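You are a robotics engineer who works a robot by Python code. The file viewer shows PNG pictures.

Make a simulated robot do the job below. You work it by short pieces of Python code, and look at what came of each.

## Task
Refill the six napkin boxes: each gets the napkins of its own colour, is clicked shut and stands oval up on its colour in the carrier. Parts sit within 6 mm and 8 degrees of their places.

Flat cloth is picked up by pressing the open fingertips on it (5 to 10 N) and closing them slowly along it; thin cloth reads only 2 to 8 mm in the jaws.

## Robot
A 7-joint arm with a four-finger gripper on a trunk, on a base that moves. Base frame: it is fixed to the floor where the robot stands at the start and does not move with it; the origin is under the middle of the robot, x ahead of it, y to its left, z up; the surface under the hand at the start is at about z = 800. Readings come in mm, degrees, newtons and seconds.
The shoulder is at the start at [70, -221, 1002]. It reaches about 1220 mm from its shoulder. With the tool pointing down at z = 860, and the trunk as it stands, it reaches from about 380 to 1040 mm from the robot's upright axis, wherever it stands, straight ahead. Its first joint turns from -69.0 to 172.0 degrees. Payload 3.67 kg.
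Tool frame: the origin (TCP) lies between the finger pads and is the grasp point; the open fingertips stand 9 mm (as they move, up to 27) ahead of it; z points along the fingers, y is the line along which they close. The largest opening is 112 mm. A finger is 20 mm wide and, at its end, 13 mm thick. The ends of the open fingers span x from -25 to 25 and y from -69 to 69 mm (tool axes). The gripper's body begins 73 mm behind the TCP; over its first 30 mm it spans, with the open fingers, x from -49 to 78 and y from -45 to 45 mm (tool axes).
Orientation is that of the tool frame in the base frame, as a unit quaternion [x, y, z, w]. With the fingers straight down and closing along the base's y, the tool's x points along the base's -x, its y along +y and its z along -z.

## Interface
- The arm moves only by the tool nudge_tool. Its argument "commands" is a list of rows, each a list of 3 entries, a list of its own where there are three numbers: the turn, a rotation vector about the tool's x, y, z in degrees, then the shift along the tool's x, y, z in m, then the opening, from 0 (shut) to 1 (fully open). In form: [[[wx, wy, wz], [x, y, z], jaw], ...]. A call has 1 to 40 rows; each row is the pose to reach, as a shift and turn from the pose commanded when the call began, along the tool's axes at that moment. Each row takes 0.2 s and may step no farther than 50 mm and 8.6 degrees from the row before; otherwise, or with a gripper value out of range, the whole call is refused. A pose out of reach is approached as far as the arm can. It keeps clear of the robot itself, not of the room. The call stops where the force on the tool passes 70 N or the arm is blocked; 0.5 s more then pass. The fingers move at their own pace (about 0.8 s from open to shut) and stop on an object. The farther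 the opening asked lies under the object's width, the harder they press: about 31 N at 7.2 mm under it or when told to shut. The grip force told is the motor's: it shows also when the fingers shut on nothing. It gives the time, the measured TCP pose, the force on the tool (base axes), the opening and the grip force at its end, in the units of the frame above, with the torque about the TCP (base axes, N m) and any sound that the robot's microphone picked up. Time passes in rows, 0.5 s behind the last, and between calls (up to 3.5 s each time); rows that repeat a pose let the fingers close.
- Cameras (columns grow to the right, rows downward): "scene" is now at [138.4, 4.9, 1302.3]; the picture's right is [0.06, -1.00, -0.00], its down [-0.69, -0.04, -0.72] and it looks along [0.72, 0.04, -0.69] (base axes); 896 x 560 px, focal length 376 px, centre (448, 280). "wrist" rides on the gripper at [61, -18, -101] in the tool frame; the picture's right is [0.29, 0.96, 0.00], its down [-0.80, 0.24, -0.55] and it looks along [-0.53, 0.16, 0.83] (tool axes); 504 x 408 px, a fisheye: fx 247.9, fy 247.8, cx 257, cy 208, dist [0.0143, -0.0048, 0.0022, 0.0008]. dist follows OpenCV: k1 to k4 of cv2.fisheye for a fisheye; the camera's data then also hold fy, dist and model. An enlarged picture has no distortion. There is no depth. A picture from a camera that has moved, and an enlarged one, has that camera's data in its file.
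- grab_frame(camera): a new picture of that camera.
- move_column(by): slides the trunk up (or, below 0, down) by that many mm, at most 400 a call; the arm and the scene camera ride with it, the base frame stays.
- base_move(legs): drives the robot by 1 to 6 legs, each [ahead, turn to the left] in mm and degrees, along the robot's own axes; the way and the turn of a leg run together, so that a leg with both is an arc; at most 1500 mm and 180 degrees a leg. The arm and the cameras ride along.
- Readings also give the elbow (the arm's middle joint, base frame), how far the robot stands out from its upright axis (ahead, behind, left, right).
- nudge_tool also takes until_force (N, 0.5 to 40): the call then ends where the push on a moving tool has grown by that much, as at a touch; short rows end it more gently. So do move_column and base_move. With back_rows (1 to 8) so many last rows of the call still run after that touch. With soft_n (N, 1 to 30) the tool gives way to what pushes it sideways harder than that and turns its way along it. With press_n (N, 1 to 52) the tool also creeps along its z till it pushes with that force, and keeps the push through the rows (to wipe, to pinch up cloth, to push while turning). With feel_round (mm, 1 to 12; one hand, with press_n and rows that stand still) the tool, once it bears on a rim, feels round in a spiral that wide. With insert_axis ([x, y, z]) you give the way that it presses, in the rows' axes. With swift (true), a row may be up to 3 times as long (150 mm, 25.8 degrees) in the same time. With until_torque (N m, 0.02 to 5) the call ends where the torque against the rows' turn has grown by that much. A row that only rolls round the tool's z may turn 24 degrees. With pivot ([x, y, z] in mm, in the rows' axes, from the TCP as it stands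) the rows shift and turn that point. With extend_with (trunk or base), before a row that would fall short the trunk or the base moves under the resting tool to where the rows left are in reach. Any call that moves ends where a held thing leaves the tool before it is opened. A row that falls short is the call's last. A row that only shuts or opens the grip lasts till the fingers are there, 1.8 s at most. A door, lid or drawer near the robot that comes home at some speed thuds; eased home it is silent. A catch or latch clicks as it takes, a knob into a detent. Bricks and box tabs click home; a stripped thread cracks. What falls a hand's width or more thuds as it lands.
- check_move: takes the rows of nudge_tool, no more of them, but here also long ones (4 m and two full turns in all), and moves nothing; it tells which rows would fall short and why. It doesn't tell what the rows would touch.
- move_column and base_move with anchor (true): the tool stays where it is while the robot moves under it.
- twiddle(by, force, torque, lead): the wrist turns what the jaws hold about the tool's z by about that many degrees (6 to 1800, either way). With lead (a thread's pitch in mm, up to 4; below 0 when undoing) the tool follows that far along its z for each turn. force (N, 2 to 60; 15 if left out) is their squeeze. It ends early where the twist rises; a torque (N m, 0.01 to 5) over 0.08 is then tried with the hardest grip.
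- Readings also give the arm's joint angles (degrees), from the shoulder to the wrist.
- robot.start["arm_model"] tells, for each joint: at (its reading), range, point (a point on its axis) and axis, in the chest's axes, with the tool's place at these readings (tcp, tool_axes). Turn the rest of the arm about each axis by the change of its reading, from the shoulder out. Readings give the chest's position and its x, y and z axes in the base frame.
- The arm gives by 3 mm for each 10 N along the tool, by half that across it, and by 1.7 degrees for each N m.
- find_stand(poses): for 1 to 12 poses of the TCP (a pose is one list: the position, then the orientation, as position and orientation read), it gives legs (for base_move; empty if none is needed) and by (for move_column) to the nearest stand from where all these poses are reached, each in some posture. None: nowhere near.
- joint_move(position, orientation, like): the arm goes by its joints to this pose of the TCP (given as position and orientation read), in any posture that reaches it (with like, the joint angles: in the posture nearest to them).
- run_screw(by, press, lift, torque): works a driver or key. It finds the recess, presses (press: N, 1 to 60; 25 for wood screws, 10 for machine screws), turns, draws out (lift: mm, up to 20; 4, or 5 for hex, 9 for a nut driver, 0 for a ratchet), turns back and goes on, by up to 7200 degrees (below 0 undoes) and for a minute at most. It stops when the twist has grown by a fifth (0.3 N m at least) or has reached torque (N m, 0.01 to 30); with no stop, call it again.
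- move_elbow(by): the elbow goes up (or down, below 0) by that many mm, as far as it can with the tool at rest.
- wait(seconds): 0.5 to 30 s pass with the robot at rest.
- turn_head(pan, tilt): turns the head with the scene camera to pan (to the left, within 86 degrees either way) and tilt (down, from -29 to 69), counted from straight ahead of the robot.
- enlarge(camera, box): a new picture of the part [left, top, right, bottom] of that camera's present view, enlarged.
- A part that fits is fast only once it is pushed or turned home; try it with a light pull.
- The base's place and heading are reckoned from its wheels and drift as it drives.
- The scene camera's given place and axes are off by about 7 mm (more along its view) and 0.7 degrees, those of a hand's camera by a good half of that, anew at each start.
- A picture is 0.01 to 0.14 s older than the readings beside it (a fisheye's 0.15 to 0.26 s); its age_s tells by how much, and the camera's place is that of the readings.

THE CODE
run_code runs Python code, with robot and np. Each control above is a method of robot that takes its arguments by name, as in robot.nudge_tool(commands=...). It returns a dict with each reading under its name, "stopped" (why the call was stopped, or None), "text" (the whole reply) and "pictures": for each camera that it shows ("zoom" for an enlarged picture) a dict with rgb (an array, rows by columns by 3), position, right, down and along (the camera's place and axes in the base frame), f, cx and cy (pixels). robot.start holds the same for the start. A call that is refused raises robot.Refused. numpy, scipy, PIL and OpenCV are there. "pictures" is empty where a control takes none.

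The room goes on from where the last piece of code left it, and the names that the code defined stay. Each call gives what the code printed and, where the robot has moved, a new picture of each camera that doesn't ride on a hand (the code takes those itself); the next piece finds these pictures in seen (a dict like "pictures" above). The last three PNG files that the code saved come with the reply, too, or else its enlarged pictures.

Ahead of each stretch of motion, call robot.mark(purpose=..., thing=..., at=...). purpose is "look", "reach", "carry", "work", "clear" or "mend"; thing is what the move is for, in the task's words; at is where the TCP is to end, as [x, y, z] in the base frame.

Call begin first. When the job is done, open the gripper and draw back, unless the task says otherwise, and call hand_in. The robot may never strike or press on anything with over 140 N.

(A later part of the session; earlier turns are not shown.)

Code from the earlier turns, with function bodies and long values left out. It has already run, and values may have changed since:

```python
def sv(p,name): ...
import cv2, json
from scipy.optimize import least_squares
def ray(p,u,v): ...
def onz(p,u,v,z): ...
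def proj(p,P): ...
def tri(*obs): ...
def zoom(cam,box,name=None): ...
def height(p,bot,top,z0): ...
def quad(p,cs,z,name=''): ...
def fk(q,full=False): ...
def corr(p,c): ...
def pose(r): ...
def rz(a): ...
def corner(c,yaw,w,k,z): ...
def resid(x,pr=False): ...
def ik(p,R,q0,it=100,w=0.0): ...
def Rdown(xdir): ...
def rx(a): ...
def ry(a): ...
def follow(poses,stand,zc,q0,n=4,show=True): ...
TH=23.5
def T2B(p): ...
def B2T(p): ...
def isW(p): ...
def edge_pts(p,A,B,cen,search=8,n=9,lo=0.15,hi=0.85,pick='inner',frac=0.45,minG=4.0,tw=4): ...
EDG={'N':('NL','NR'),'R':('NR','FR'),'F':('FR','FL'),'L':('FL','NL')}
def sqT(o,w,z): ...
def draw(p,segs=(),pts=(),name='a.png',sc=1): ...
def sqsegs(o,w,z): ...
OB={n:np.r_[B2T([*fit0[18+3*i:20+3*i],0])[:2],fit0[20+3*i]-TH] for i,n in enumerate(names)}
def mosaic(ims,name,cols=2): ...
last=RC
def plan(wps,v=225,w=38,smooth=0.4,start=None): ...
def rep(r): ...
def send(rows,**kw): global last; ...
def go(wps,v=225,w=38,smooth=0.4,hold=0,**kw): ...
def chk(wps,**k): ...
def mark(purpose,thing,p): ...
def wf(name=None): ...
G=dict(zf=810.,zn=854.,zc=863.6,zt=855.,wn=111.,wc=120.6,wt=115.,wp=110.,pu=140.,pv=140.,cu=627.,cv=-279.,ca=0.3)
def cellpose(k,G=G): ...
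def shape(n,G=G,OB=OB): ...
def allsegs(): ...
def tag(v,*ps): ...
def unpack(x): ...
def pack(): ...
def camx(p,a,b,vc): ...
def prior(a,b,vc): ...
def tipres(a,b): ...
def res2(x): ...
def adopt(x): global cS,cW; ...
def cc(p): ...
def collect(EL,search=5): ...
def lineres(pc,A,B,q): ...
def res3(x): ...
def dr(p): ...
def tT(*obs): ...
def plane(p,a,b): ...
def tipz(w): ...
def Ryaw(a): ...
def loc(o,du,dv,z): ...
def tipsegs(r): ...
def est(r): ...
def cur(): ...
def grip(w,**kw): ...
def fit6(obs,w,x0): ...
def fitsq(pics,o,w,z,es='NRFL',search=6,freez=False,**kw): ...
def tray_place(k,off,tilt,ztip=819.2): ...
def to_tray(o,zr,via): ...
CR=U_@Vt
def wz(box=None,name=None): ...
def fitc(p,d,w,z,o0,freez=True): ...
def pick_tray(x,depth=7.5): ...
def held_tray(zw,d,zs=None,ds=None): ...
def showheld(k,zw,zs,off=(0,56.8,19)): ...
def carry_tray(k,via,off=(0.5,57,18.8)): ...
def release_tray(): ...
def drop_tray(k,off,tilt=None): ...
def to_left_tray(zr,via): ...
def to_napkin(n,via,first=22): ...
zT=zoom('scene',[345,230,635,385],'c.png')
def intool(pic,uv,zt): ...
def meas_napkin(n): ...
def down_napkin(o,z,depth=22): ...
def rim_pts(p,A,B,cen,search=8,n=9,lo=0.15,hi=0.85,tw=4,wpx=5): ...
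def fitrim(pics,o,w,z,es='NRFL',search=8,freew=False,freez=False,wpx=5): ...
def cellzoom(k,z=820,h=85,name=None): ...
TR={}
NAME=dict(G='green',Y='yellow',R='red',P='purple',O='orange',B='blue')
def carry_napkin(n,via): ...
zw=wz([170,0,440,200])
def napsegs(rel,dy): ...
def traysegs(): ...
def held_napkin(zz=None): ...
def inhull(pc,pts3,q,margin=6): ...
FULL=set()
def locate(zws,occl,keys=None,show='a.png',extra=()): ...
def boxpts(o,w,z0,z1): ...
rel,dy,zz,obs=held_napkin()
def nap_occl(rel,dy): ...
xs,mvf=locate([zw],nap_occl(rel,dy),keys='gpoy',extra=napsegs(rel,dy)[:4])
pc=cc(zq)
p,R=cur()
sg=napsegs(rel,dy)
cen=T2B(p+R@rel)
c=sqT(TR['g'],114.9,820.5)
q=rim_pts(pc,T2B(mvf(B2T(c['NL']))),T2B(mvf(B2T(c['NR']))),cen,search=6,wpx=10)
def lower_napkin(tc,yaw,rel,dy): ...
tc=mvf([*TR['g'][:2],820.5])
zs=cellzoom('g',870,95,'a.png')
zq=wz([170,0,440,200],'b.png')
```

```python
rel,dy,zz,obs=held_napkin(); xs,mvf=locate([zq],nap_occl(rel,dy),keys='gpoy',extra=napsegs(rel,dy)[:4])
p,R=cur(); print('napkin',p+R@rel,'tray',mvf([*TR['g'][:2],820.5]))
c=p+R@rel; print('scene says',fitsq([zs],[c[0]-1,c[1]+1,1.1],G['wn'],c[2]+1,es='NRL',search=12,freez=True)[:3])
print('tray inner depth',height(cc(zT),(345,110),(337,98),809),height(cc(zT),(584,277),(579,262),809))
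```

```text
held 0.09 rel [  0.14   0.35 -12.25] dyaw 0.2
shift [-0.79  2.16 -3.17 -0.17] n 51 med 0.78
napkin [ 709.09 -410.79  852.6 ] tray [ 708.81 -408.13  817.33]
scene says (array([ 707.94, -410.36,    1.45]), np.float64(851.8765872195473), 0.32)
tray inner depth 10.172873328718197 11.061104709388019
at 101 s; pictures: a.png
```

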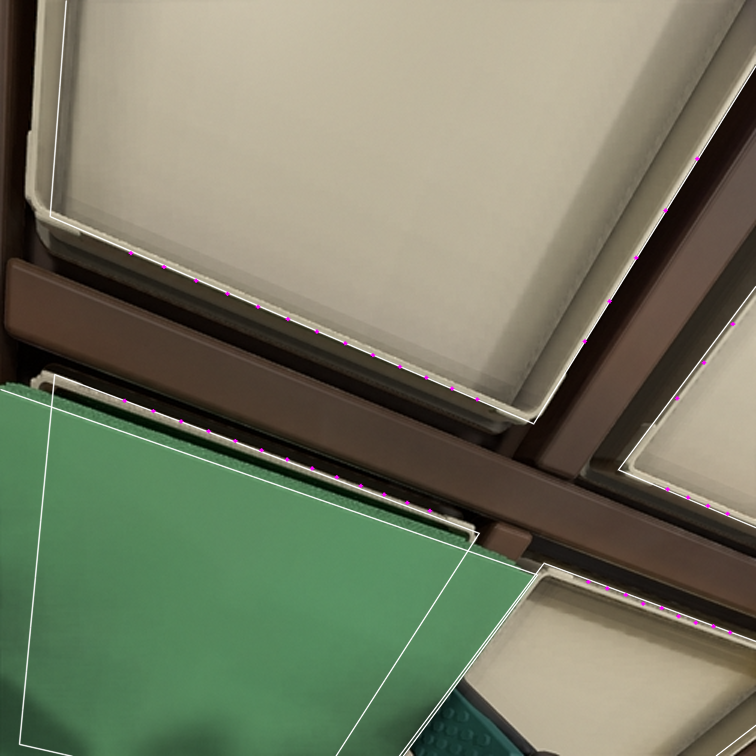

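```python
def locate(zws,occl,keys=None,show='a.png',extra=(),x0=None):
    p,R=cur(); x=np.zeros(4) if x0 is None else np.array(x0,float)
    def mv(P,x): return T2B(p+rz(x[3])@(B2T(P)-p)+x[:3])
    for it,se in enumerate((3.5,2.0,1.2)):
        obs=[]
        for zw in zws:
            pc=cc(zw)
            for k in (keys or TR):
                c=sqT(TR[k],114.9,820.5); cen=T2B([TR[k][0],TR[k][1],820.5])
                for e in 'NRFL':
                    A,B=c[EDG[e][0]],c[EDG[e][1]]; nn=((A+B)/2-cen)/57.45; q=[]
                    for f in np.linspace(0.14,0.86,13):
                        M=A*(1-f)+B*f; d=(B-A)/114.9*6
                        if (M-pc['position'])@pc['along']<30: continue
                        a_,b_,c_,d_=proj(pc,[M-d,M+d,M,M+nn]); t=(b_-a_)/np.linalg.norm(b_-a_); sc=abs((d_-c_)@[-t[1],t[0]])
                        if sc<0.8 or sc>12: continue
                        q+=rim_pts(pc,mv(M-d,x),mv(M+d,x),mv(M-20*nn,x),search=se*sc,n=1,lo=0.5,hi=0.5,wpx=max(3,2.0*sc))
                    if not q: continue
                    q=np.array(q)
                    for oc in occl:
                        if len(q): q=q[~inhull(pc,oc,q)]
                    if len(q): obs.append((zw,pc,A,B,q))
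        f=lambda x: np.r_[np.concatenate([lineres(pc,mv(A,x),mv(B,x),q) for _,pc,A,B,q in obs]),x/[3,3,2,0.3]]
        s=least_squares(f,x,loss='cauchy' if it else 'soft_l1',f_scale=0.7); x=s.x
    print('shift',x,'n',len(s.fun),'med',np.median(np.abs(s.fun)).round(2))
    if show: mosaic([draw(cc(zw),[(mv(A,x),mv(B,x)) for A,B in traysegs()]+list(extra),[u for z_,_,_,_,q in obs if z_ is zw for u in q],name=None,sc=1.5) for zw in zws],show,len(zws))
    return x,lambda P: B2T(mv(T2B(P),x))
xs,mvf=locate([wz([130,0,440,230])],nap_occl(rel,dy),keys='gpoy',show='b.png'); print('napkin',p+R@rel,'tray',mvf([*TR['g'][:2],820.5]))
def leave_napkin(n):
    mark('clear',NAME[n]+' napkins',cur()[0]+[0,0,40]); grip(112); FULL.add(n.lower())
def to_napkin(n,via):
    o=OB[n]; p,R=cur(); pg=np.array([o[0],o[1],G['zn']+9+9])
    mark('reach',NAME[n]+' napkins',[o[0],o[1],G['zn']-14])
    go([(p+[0,0,30],None,None,60),(p+[0,0,55],None,None,150)]+[(v_,Ryaw(o[2]),None) for v_ in via]+[(pg+[0,0,22],Ryaw(o[2]),112),(pg,None,None,80)])
leave_napkin('G'); to_napkin('Y',[])
o,z,rel=meas_napkin('Y'); cellzoom('g',870,95,'c.png');
```

```text
shift [ 0.15 -0.1   1.38  0.13] n 59 med 0.24
napkin [ 709.09 -410.79  852.6 ] tray [ 709.75 -410.38  821.88]
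t 102.0 T [ 708.57 -411.79  838.8 ] x [-1.   -0.03  0.  ] z [-0. -0. -1.] F [-0.18  0.08 -0.2 ] Tq [-0.01  0.01  0.  ] w 112.0 gf 0.1 stop None q [ 102.   47.   82.  112.   98.   88. -116.]
   >> mean force: [0.03, -0.01, -0.32]
   >> joints allow a turn about the tool's z of: [290.0, -50.0]
t 104.8 T [ 547.29 -573.06  881.9 ] x [-1.    0.03 -0.  ] z [ 0.    0.01 -1.  ] F [ 0.31 -0.03 -0.5 ] Tq [ 0.01 -0.   -0.01] w 112.0 gf 0.0 stop None q [ 110.   74.   82.  132.  102.   94. -119.]
   >> joints allow a turn about the tool's z of: [290.0, -50.0]
Y [ 546.85 -573.19   -2.63] 864.3 1.03 rel [ 0.41 -0.68 18.  ] dyaw -0.69
at 105 s; pictures: scene, b.png, a.png, c.png
```

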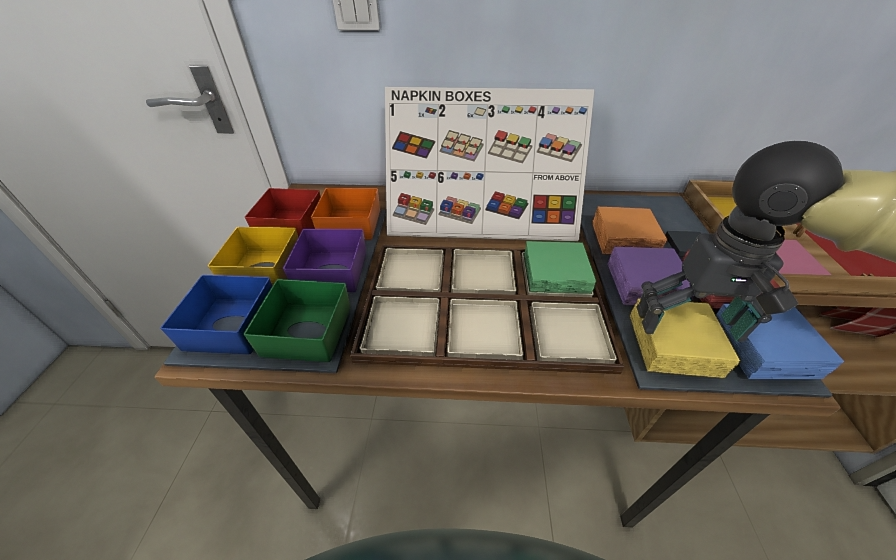

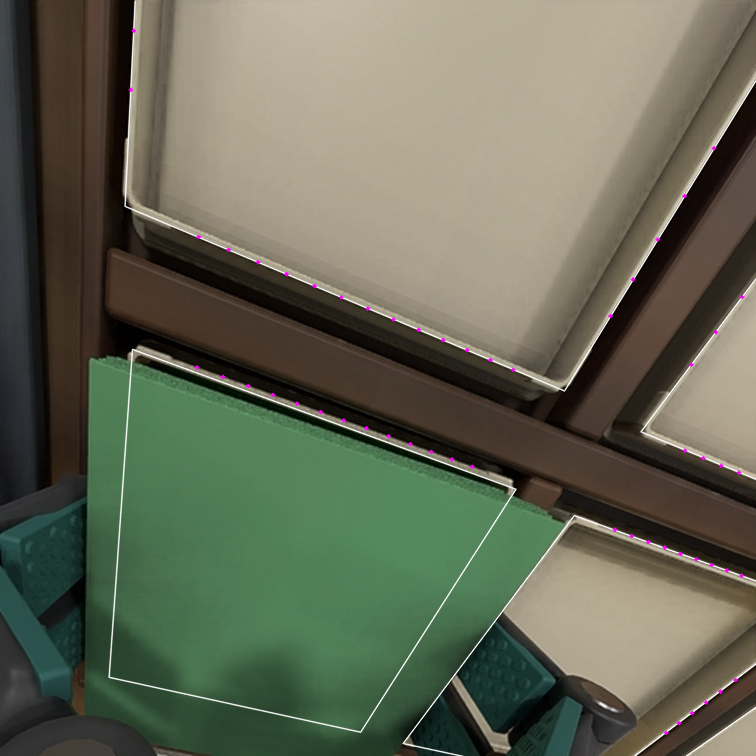

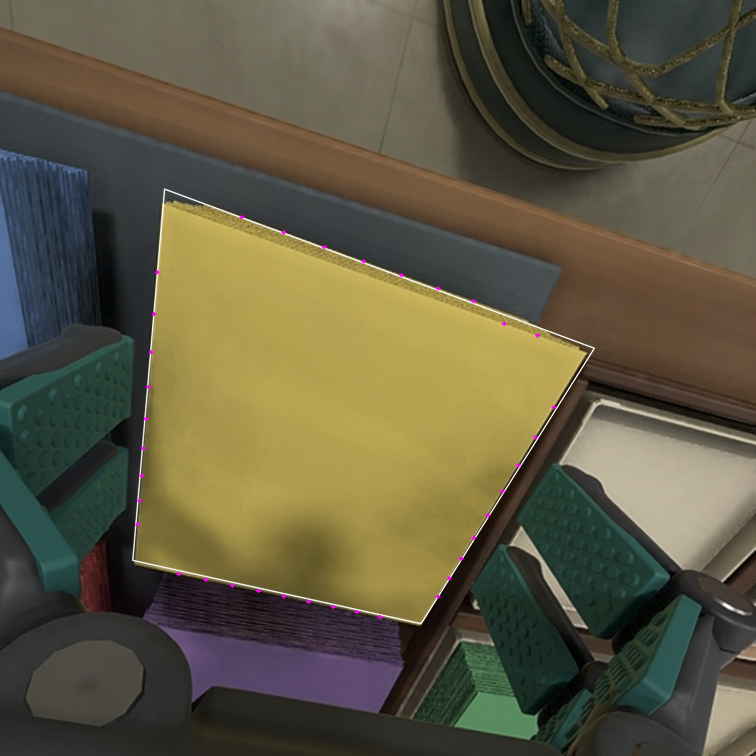

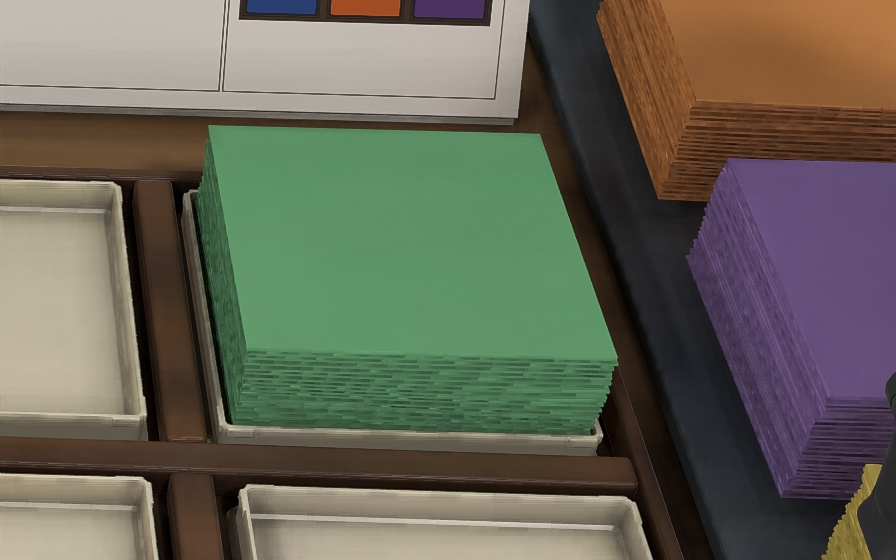

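```python
def meas_napkin(n):
    zz=wz([120,30,420,300]); o,z,md,obs=fitsq([zz],OB[n],G['wn'],G['zn'],es='RFL',freez=True,search=12,pick='max'); p,R=cur()
    rel=R.T@(np.r_[o[:2],z]-p); print(n,o,round(z,1),md,'rel',rel,'dyaw',round(o[2]-np.degrees(np.arctan2(-R[1,0],-R[0,0])),2))
    draw(cc(zz),sqsegs(o,G['wn'],z),[x for _,_,_,q in obs for x in q],name='a.png',sc=1.5)
    print({e:np.array([intool(zz,u,rel[2])[0 if e=='F' else 1] for u in q[[0,len(q)//2,-1]]]) for _,_,e,q in obs})
    return o,z,rel,md
o,z,rel,md=meas_napkin('Y'); print(cur()[1].round(4).tolist(),last['orientation'])
pw=wf(); print((np.stack([pw['right'],pw['down'],pw['along']],1)@CR.T).round(4).tolist(), (rz(TH)@cur()[1]).round(4).tolist())
```

```text
Y [ 549.07 -573.25   -2.1 ] 863.5 0.06 rel [-1.82 -0.67 18.82] dyaw -0.17
{'R': array([-55.12, -55.23, -55.42]), 'F': array([-56.24, -56.2 , -56.17]), 'L': array([53.61, 53.6 , 53.67])}
[[-0.9994, 0.0338, 0.0013], [0.0338, 0.9994, 0.0059], [-0.0011, 0.0059, -1.0]] [-0.187, 0.982, 0.003, 0.0]
[[-0.9307, -0.3656, -0.0011], [-0.3657, 0.9307, 0.0067], [-0.0014, 0.0066, -1.0]] [[-0.93, -0.3675, -0.0011], [-0.3675, 0.93, 0.0059], [-0.0011, 0.0059, -1.0]]
at 105 s; pictures: a.png
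```

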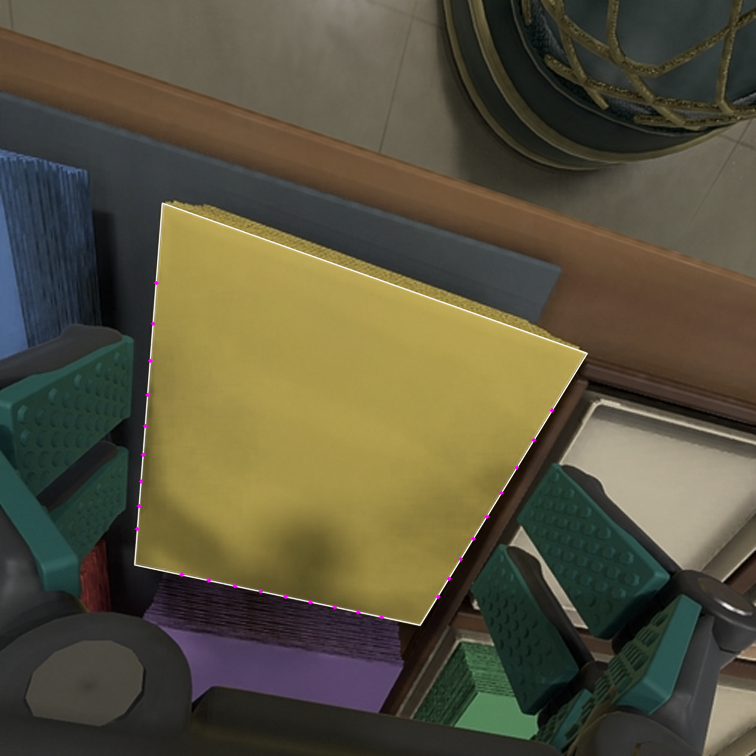

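```python
def down_napkin(o,z,depth=22):
    Rn=Ryaw(o[2]); c=loc(o,0,-0.15,0)
    go([((c[0],c[1],z+9+4),Rn,112,15),((c[0],c[1],z+9-3),None,None,15),((c[0],c[1],z+9-depth),None,None,25)],smooth=0.2,until_force=4)
    if last['stopped']: raise RuntimeError('touch')
def hover_check(n,keys):
    global rel,dy,mvf,zw,zs
    rel,dy,_,_=held_napkin(); zw=wz([130,0,440,230]); k=n.lower()
    xs,mvf=locate([zw],nap_occl(rel,dy),keys=keys,extra=napsegs(rel,dy)[:4])
    p,R=cur(); tc=mvf([*TR[k][:2],820.5]); print('napkin',p+R@rel,'tray',tc)
    zs=cellzoom(k,870,95); draw(cc(zs),traysegs()+napsegs(rel,dy),name='b.png'); return tc,TR[k][2]+xs[3]
def carry_napkin(n,via):
    k=n.lower(); t=TR[k]
    grip(104); rel,dy,_,_=held_napkin(); p,R=cur(); Rt=Ryaw(t[2]); rel[1]=0
    tg=np.array([t[0],t[1],820.5+5+42.5])-Rt@rel
    mark('carry',NAME[n]+' napkins into the base on '+NAME[n],tg-[0,0,17])
    go([(p+[0,0,14],None,None,60),(np.r_[p[:2],912],None,None,160)]+[(v_,Rt,None) for v_ in via]+[(np.r_[tg[0],tg[1]-2,910],Rt,None),(tg+[0,0,6],None,None,110),(tg,None,None,30)])
down_napkin(o,z)
carry_napkin('Y',[(590,-490,922)])
tc,yw=hover_check('Y','yrgobp')
```

```text
t 107.0 T [ 549.69 -572.03  849.9 ] x [-1.    0.04  0.  ] z [-0. -0. -1.] F [-0.52 -1.19 -0.3 ] Tq [-0.01  0.01  0.01] w 112.0 gf 0.1 stop None q [ 106.   74.   82.  133.   98.   92. -119.]
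   >> joints allow a turn about the tool's z of: [290.0, -50.0]
t 107.7 T [ 549.85 -572.43  850.  ] x [-1.    0.04  0.  ] z [-0. -0. -1.] F [-1.12 -0.82  1.5 ] Tq [ 0.01 -0.   -0.04] w 110.2 gf 24.0 stop None q [ 106.   74.   82.  133.   98.   92. -119.]
   >> mean force: [0.04, -0.09, 0.79]
   >> joints allow a turn about the tool's z of: [290.0, -50.0]
held 0.1 rel [  0.92   0.32 -12.81] dyaw 0.08
t 111.2 T [ 711.06 -272.65  853.3 ] x [-1.   -0.02 -0.  ] z [ 0.   -0.01 -1.  ] F [-0.42 -0.47 -1.2 ] Tq [-0.   -0.03  0.02] w 110.2 gf 24.2 stop None q [ 103.   32.   83.  108.  100.   87. -107.]
   >> joints allow a turn about the tool's z of: [320.0, -60.0]
held 0.06 rel [  0.69   0.25 -12.66] dyaw 0.12
shift [ 1.04 -1.12 -1.5  -0.01] n 76 med 0.22
napkin [ 710.39 -272.46  866.31] tray [ 709.24 -273.6   819.  ]
at 111 s; pictures: scene, a.png, b.png
```

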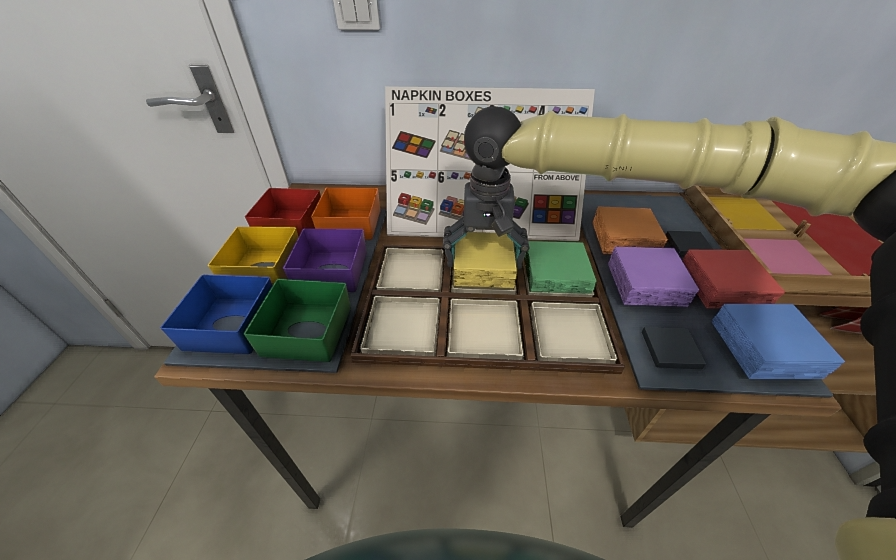

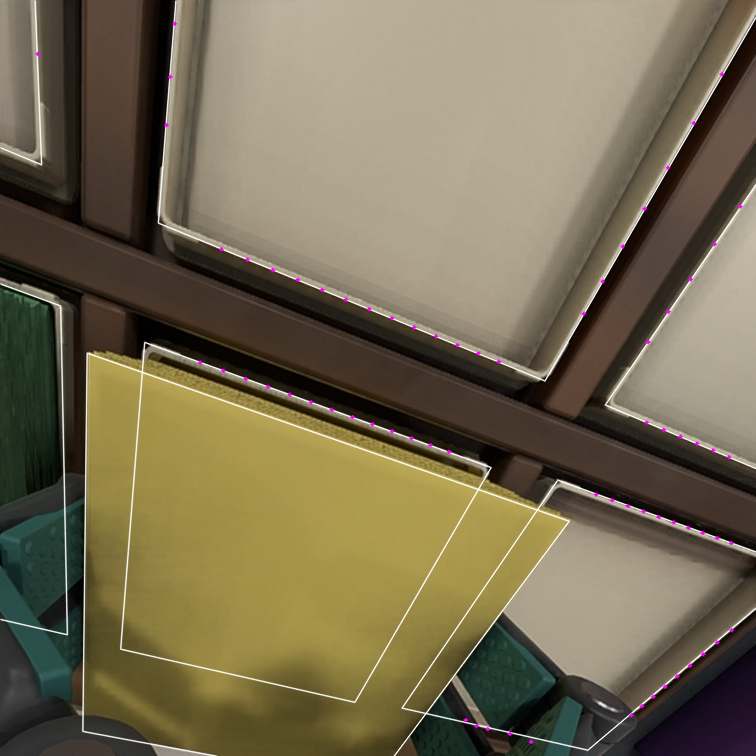

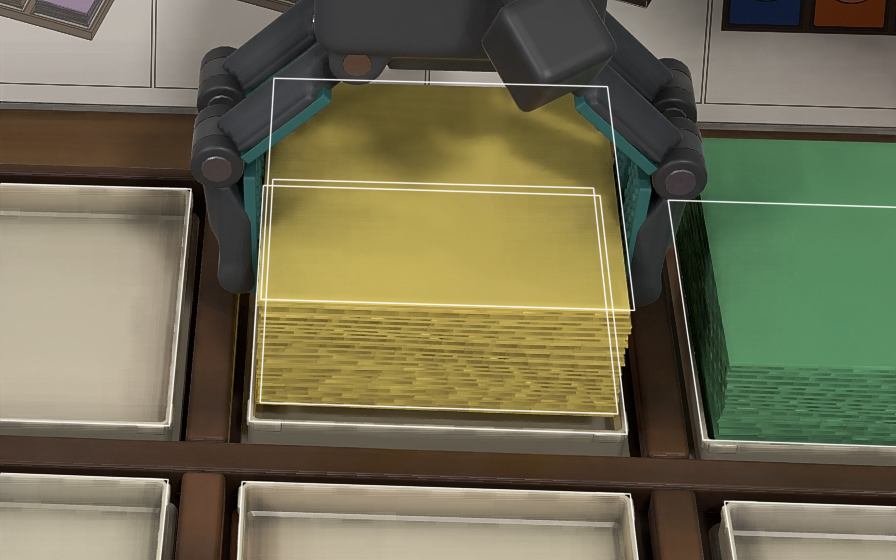

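```python
def lower_napkin(tc,yaw,rel):
    Rt=Ryaw(yaw); base=np.array(tc)-Rt@np.array([rel[0]-0.1,0.05,rel[2]])+[0,0,42.5]
    go([(base+[0,0,2.5],Rt,None,10),(base+[0,0,-4],None,None,15),(base+[0,0,-12],None,None,20)],smooth=0.2,until_force=4)
    d=base[2]-cur()[0][2]; print('depth below rim',d)
    if d<7: raise RuntimeError('not down')
lower_napkin(tc,yw,rel)
leave_napkin('Y'); to_napkin('R',[(700,-480,912)])
o,z,rel,md=meas_napkin('R'); zoom('scene',[345,215,635,385],'b.png');
```

```text
t 113.6 T [ 708.51 -272.74  839.4 ] x [-1.   -0.03 -0.  ] z [ 0.  0. -1.] F [0.86 0.72 2.1 ] Tq [-0.09 -0.07  0.03] w 110.2 gf 24.0 stop stopped in row 7: the force on the tool changed by as much as was asked; the commanded pose now lies on the row's line, as far along as the tool got q [ 102.   33.   82.  108.   99.   86. -107.]
   >> joints allow a turn about the tool's z of: [320.0, -60.0]
   >> stopped in row 7: the force on the tool changed by as much as was asked; the commanded pose now lies on the row's line, as far along as the tool got
depth below rim 9.657764598431527
t 113.9 T [ 708.67 -273.13  839.  ] x [-1.   -0.03 -0.  ] z [ 0.  0. -1.] F [ 0.53 -0.78  0.1 ] Tq [0.01 0.01 0.  ] w 112.0 gf 0.1 stop None q [ 102.   33.   82.  108.   99.   86. -107.]
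   >> mean force: [-0.52, 0.19, 0.4]
   >> joints allow a turn about the tool's z of: [320.0, -60.0]
t 117.7 T [ 686.83 -706.8   880.6 ] x [-1.   -0.04  0.01] z [-0.01 -0.   -1.  ] F [-0.61 -0.39 -0.9 ] Tq [-0.01 -0.02 -0.01] w 112.0 gf 0.0 stop None q [ 107.   72.   82.  109.   97.   96. -146.]
   >> joints allow a turn about the tool's z of: [320.0, -20.0]
R [ 688.18 -706.68    2.79] 862.6 0.05 rel [-1.06  0.46 18.34] dyaw 0.27
{'R': array([-54.04, -54.05, -53.91]), 'F': array([-56.14, -55.87, -55.64]), 'L': array([55.42, 54.92, 54.64])}
at 118 s; pictures: scene, a.png, b.png
```

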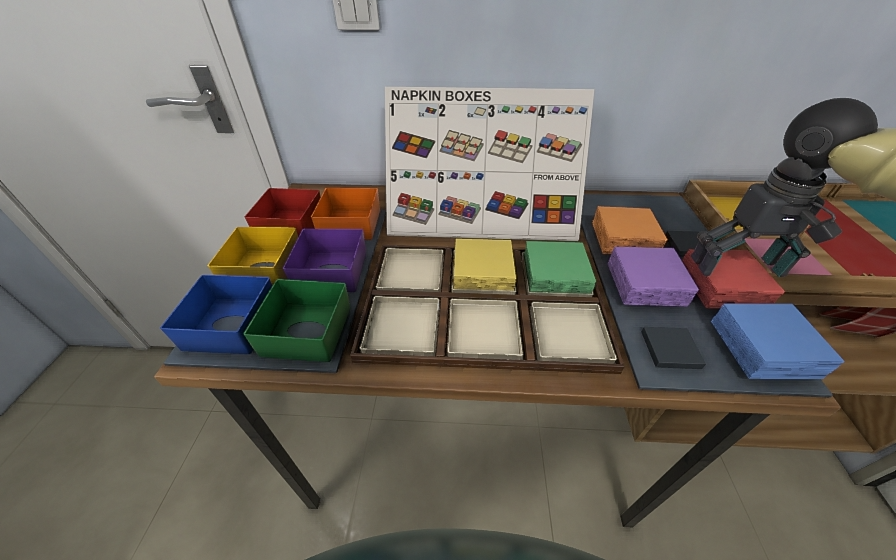

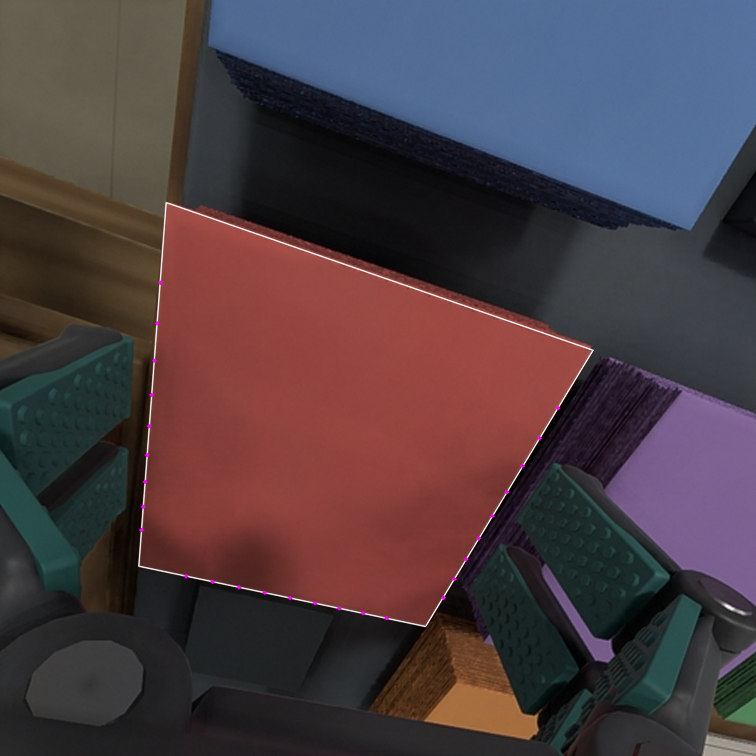

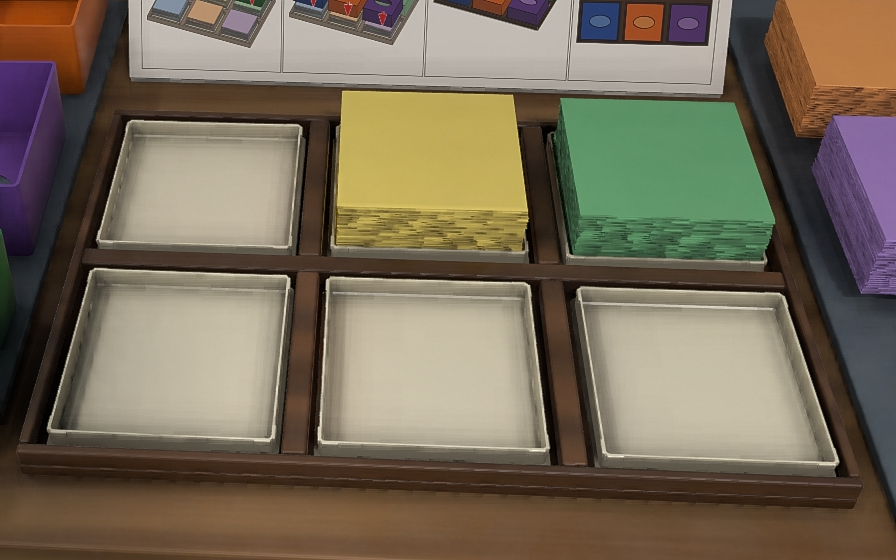

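```python
down_napkin(o,z)
carry_napkin('R',[(692,-620,922),(700,-250,918)])
tc,yw=hover_check('R','rybo')
```

```text
t 119.9 T [ 687.74 -706.97  849.3 ] x [-1.   -0.05 -0.  ] z [ 0.  0. -1.] F [-0.55  1.   -0.6 ] Tq [-0.01 -0.01  0.  ] w 112.0 gf 0.2 stop None q [ 105.   73.   80.  110.   96.   92. -146.]
   >> joints allow a turn about the tool's z of: [320.0, -20.0]
t 120.8 T [ 687.33 -706.14  850.  ] x [-1.   -0.05 -0.01] z [ 0.01  0.   -1.  ] F [-0.33  0.25  1.9 ] Tq [-0.   -0.01 -0.01] w 110.0 gf 24.4 stop None q [ 105.   73.   80.  110.   96.   92. -147.]
   >> mean force: [-0.18, 0.1, 0.31]
   >> joints allow a turn about the tool's z of: [320.0, -20.0]
held 0.07 rel [ -0.46   0.04 -14.27] dyaw -0.06
t 125.2 T [ 702.31 -132.76  852.9 ] x [-1.   -0.03  0.01] z [-0.01  0.   -1.  ] F [ 0.67  0.8  -1.5 ] Tq [-0.01 -0.01  0.01] w 110.0 gf 24.4 stop None q [ 103.   18.   83.  100.  102.   85. -101.]
   >> joints allow a turn about the tool's z of: [310.0, -70.0]
held 0.1 rel [  0.52  -0.07 -14.28] dyaw -0.1
shift [ 0.42 -0.58  0.17 -0.04] n 39 med 0.19
napkin [ 701.81 -132.46  867.4 ] tray [ 702.43 -133.79  820.67]
at 125 s; pictures: scene, a.png, b.png
```

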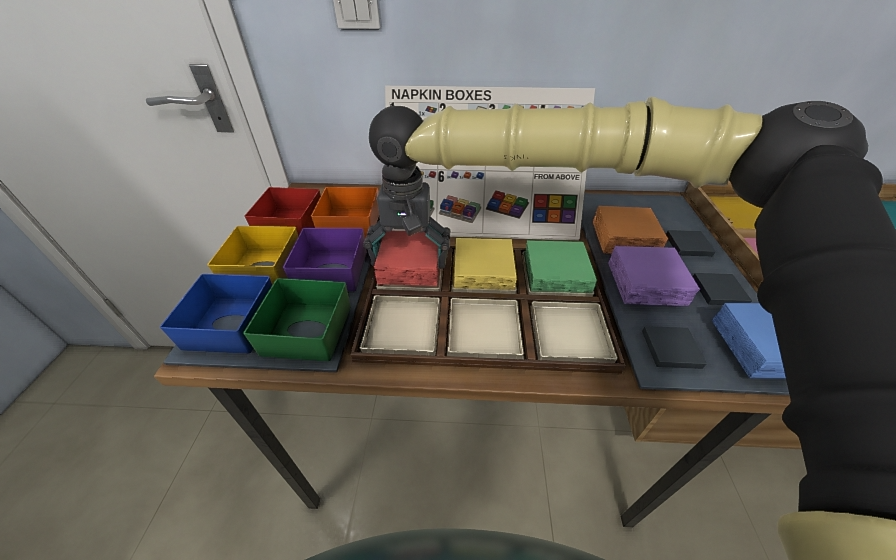

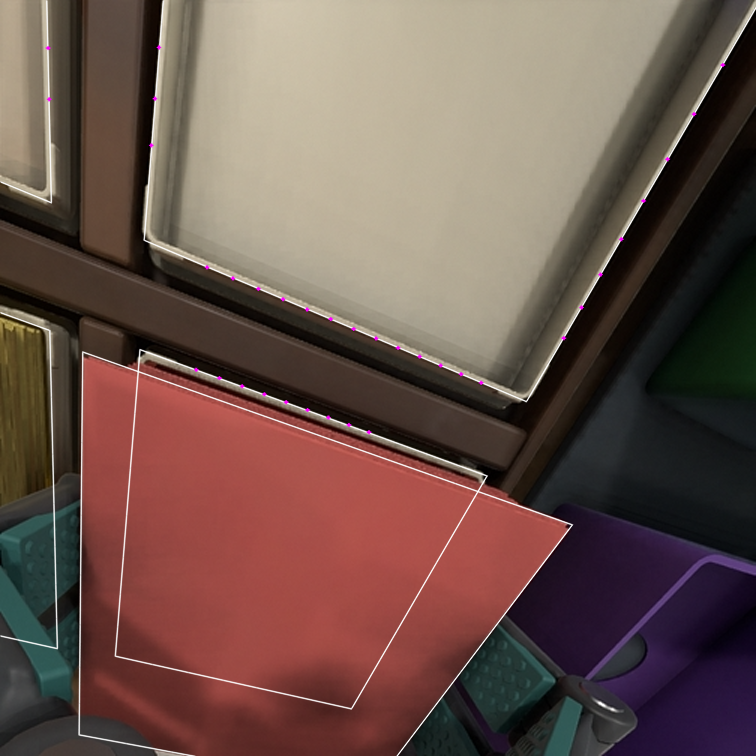

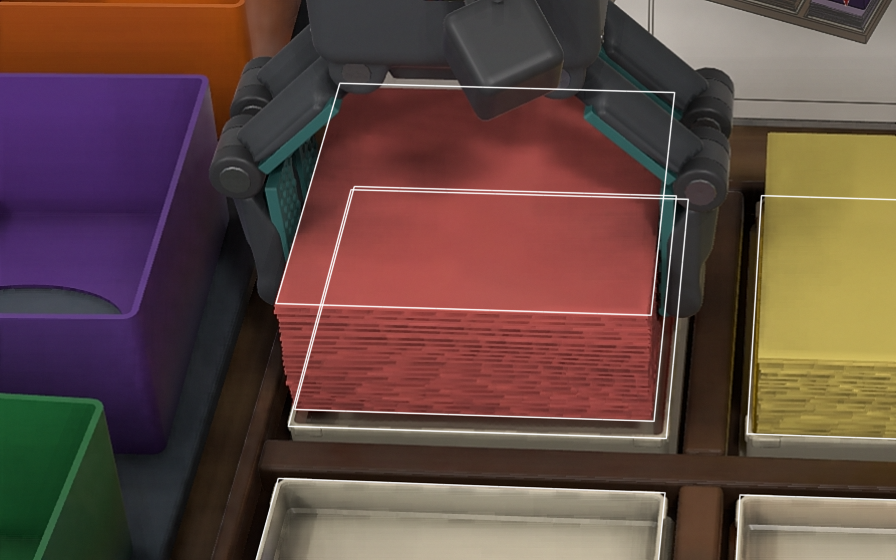

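```python
def near_edge(rel):
    zq=wz([195,70,330,150]); img=zq['rgb'].astype(float); sat=(img.max(2)-img.min(2))/(img.max(2)+25)*255
    z2=dict(zq); z2['rgb']=np.repeat(sat[...,None],3,2); p,R=cur(); sg=napsegs(rel,0); out={}
    q=edge_pts(cc(zq),*sg[4],T2B(p+R@rel),search=12,n=15,pick='inner',frac=0.6,tw=10)
    xb=np.array([intool(zq,u,rel[2]+42.5)[0] for u in q]); print('bottom edge x',xb)
    draw(cc(zq),[sg[0],sg[4]],q,name='c.png'); return np.median(xb)-55
print(near_edge(rel))
```

```text
bottom edge x [54.54 54.52 54.51 54.5  54.5  54.49 54.48 54.47 54.46 54.46 54.45 54.44]
-0.5138051318776888
at 125 s; pictures: c.png
```

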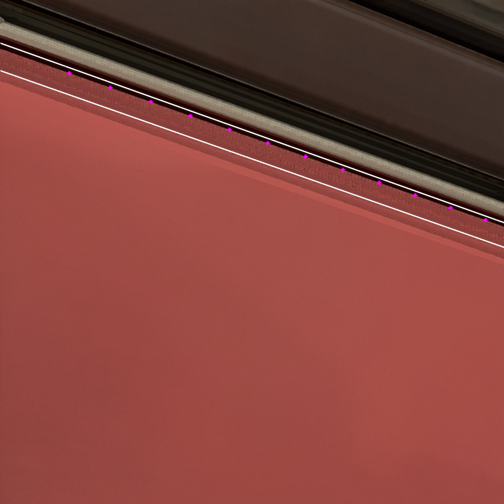

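```python
rel[0]=-0.3; lower_napkin(tc,yw,rel)
leave_napkin('R'); to_napkin('P',[(695,-400,905)])
o,z,rel,md=meas_napkin('P'); zoom('scene',[345,215,635,385],'b.png');
```

```text
t 127.0 T [ 701.04 -134.17  837.1 ] x [-1.   -0.01 -0.01] z [ 0.01  0.   -1.  ] F [-0.14  0.17  0.8 ] Tq [-0.03  0.05  0.  ] w 110.0 gf 24.3 stop None q [ 102.   18.   82.  100.  101.   84. -100.]
   >> joints allow a turn about the tool's z of: [310.0, -70.0]
depth below rim 11.615341392117557
t 127.5 T [ 701.24 -133.71  837.1 ] x [-1.   -0.02 -0.  ] z [ 0.   -0.01 -1.  ] F [ 0.22  0.01 -0.2 ] Tq [ 0.01 -0.01 -0.01] w 111.9 gf 0.1 stop None q [ 102.   18.   82.  100.  101.   84. -100.]
   >> mean force: [-0.18, -0.07, -0.17]
   >> joints allow a turn about the tool's z of: [310.0, -70.0]
t 131.3 T [ 685.69 -571.74  878.8 ] x [-1.   -0.02 -0.  ] z [ 0.  0. -1.] F [ 0.26 -0.66  0.5 ] Tq [-0.03  0.01  0.  ] w 111.9 gf 0.0 stop None q [ 106.   63.   82.  114.   99.   92. -130.]
   >> joints allow a turn about the tool's z of: [300.0, -40.0]
P [ 684.93 -569.98    1.  ] 862.3 0.11 rel [ 0.67  1.72 16.64] dyaw -0.1
{'R': array([-52.66, -52.84, -53.01]), 'F': array([-53.85, -53.9 , -53.54]), 'L': array([56.11, 56.07, 56.02])}
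at 131 s; pictures: scene, a.png, b.png
```

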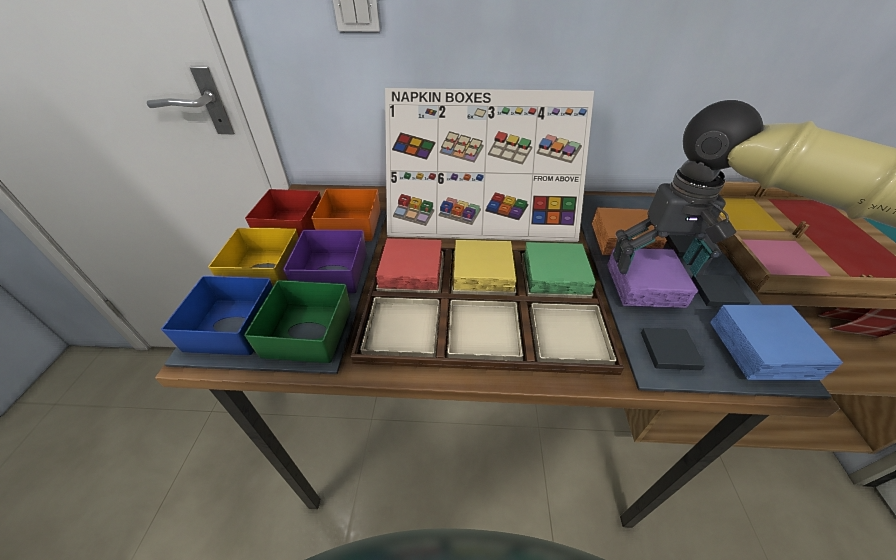

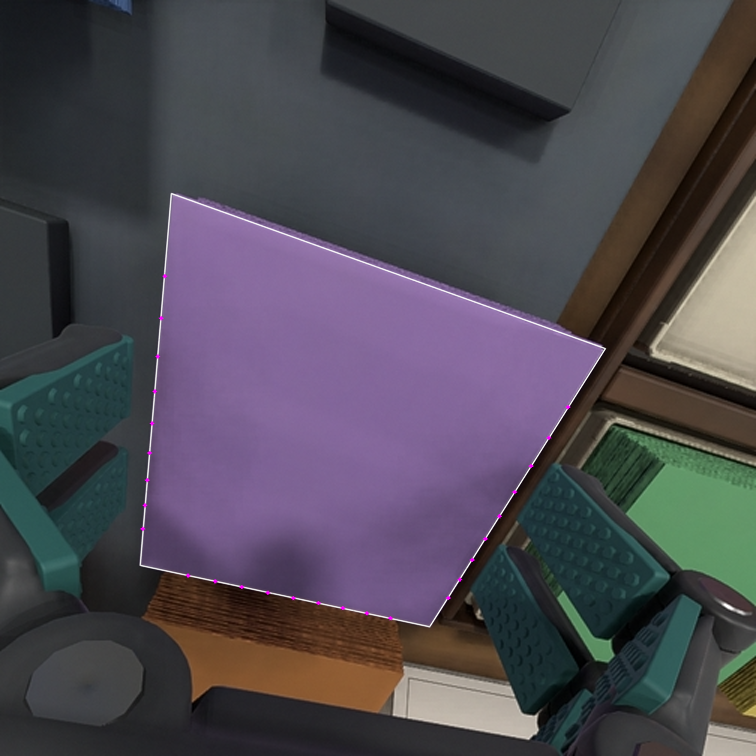

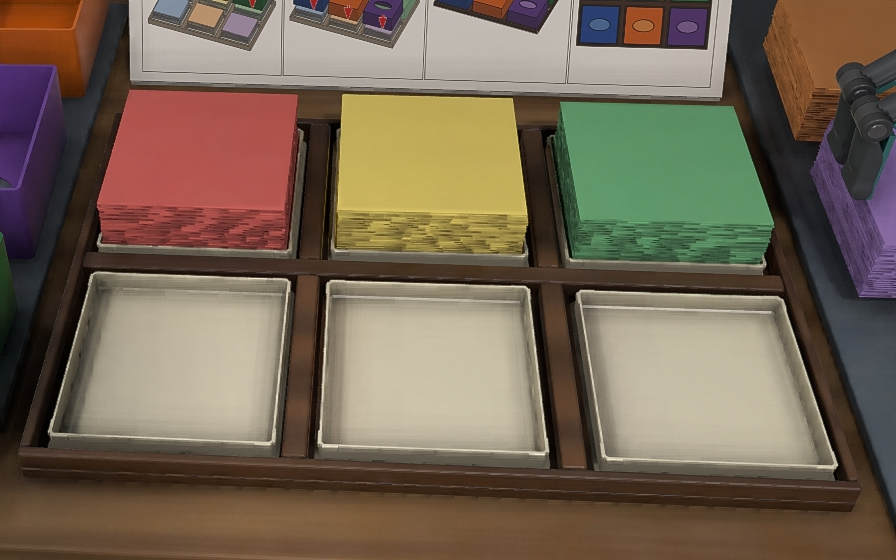

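```python
down_napkin(o,z)
carry_napkin('P',[(650,-525,918)])
tc,yw=hover_check('P','po'); ne=near_edge(rel); print(ne)
```

```text
t 133.4 T [ 684.76 -569.37  849.1 ] x [-1.   -0.02 -0.  ] z [ 0.  0. -1.] F [-0.97  0.53 -0.7 ] Tq [-0.   -0.01 -0.01] w 111.9 gf 0.1 stop None q [ 104.   63.   81.  115.   97.   90. -129.]
   >> joints allow a turn about the tool's z of: [300.0, -40.0]
t 134.3 T [ 684.67 -569.33  849.2 ] x [-1.   -0.02  0.  ] z [-0. -0. -1.] F [-0.22  0.75 -1.2 ] Tq [-0.01  0.02 -0.02] w 109.9 gf 24.1 stop None q [ 104.   63.   81.  115.   97.   90. -129.]
   >> mean force: [0.14, -0.15, 0.25]
   >> joints allow a turn about the tool's z of: [300.0, -40.0]
held 0.08 rel [  0.14  -0.3  -13.13] dyaw -0.0
t 137.4 T [ 570.05 -416.88  854.4 ] x [-1.   -0.03  0.  ] z [-0.    0.01 -1.  ] F [ 0.62  0.17 -1.5 ] Tq [-0.01  0.01  0.02] w 109.9 gf 24.3 stop None q [ 106.   54.   82.  131.  101.   88. -105.]
   >> joints allow a turn about the tool's z of: [280.0, -60.0]
held 0.14 rel [  0.59  -0.11 -13.23] dyaw -0.22
shift [-0.71 -0.12  0.29 -0.03] n 40 med 0.08
napkin [ 569.29 -417.88  867.79] tray [ 569.04 -417.    820.79]
bottom edge x [54.19 54.19 54.18 54.17 54.17 54.16 54.16 54.15 54.14 54.14 54.13 54.13]
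-0.8387193443327732
at 137 s; pictures: scene, a.png, b.png, c.png
```

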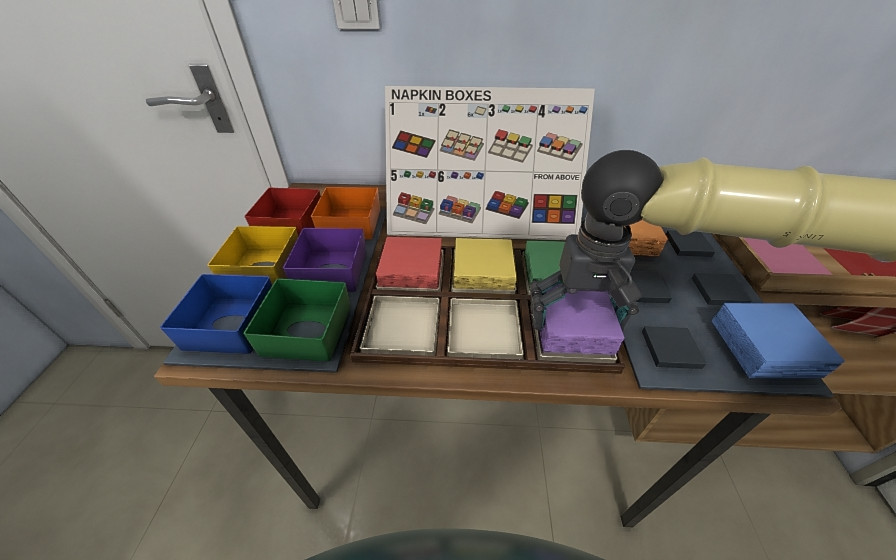

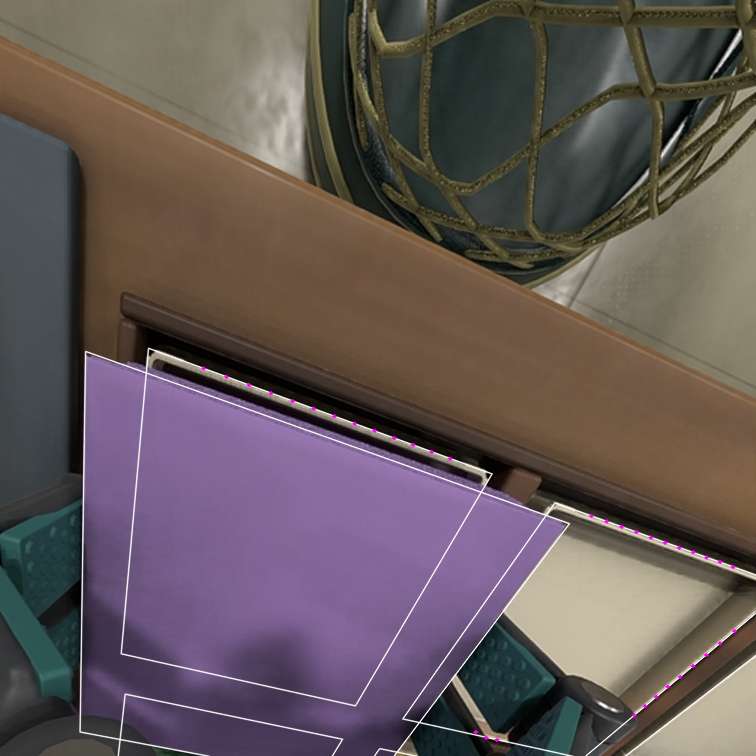

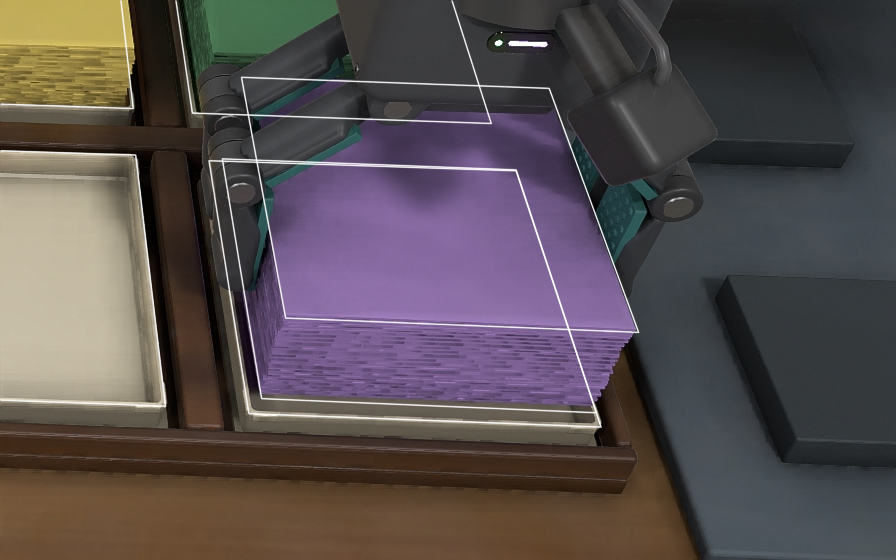

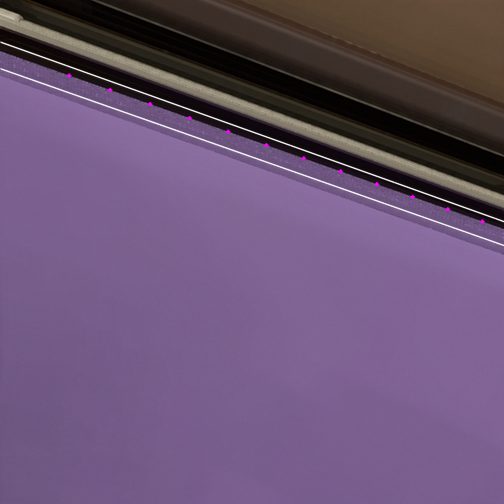

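```python
rel[0]=-0.4; lower_napkin(tc,yw,rel)
leave_napkin('P'); to_napkin('O',[(680,-500,905)])
o,z,rel,md=meas_napkin('O'); zoom('scene',[345,215,635,385],'b.png');
```

```text
t 139.2 T [ 570.67 -415.95  839.4 ] x [-1.   -0.02 -0.  ] z [ 0. -0. -1.] F [-0.1   0.26 -1.4 ] Tq [-0.    0.02  0.01] w 109.9 gf 23.7 stop None q [ 105.   54.   81.  131.   99.   87. -104.]
   >> joints allow a turn about the tool's z of: [280.0, -60.0]
depth below rim 10.60506948959187
t 139.8 T [ 570.07 -418.09  841.1 ] x [-1.   -0.02 -0.  ] z [ 0.  0. -1.] F [0. 0. 0.] Tq [ 0.01 -0.04  0.  ] w 111.9 gf 0.0 stop None q [ 105.   54.   81.  131.   99.   87. -104.]
   >> mean force: [-0.67, 0.34, -0.45]
   >> joints allow a turn about the tool's z of: [280.0, -60.0]
t 143.0 T [ 822.46 -566.65  880.3 ] x [-1.    0.01 -0.  ] z [ 0. -0. -1.] F [-0.25  0.43 -0.1 ] Tq [0.   0.01 0.01] w 111.9 gf 0.0 stop None q [ 104.   51.   82.   94.   98.   92. -138.]
   >> joints allow a turn about the tool's z of: [310.0, -30.0]
O [ 823.26 -567.78   -0.83] 861.9 0.08 rel [-0.75 -0.94 18.42] dyaw -0.51
{'R': array([-55.11, -55.32, -55.7 ]), 'F': array([-54.58, -55.13, -55.86]), 'L': array([53.29, 53.7 , 54.08])}
at 143 s; pictures: scene, a.png, b.png
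```

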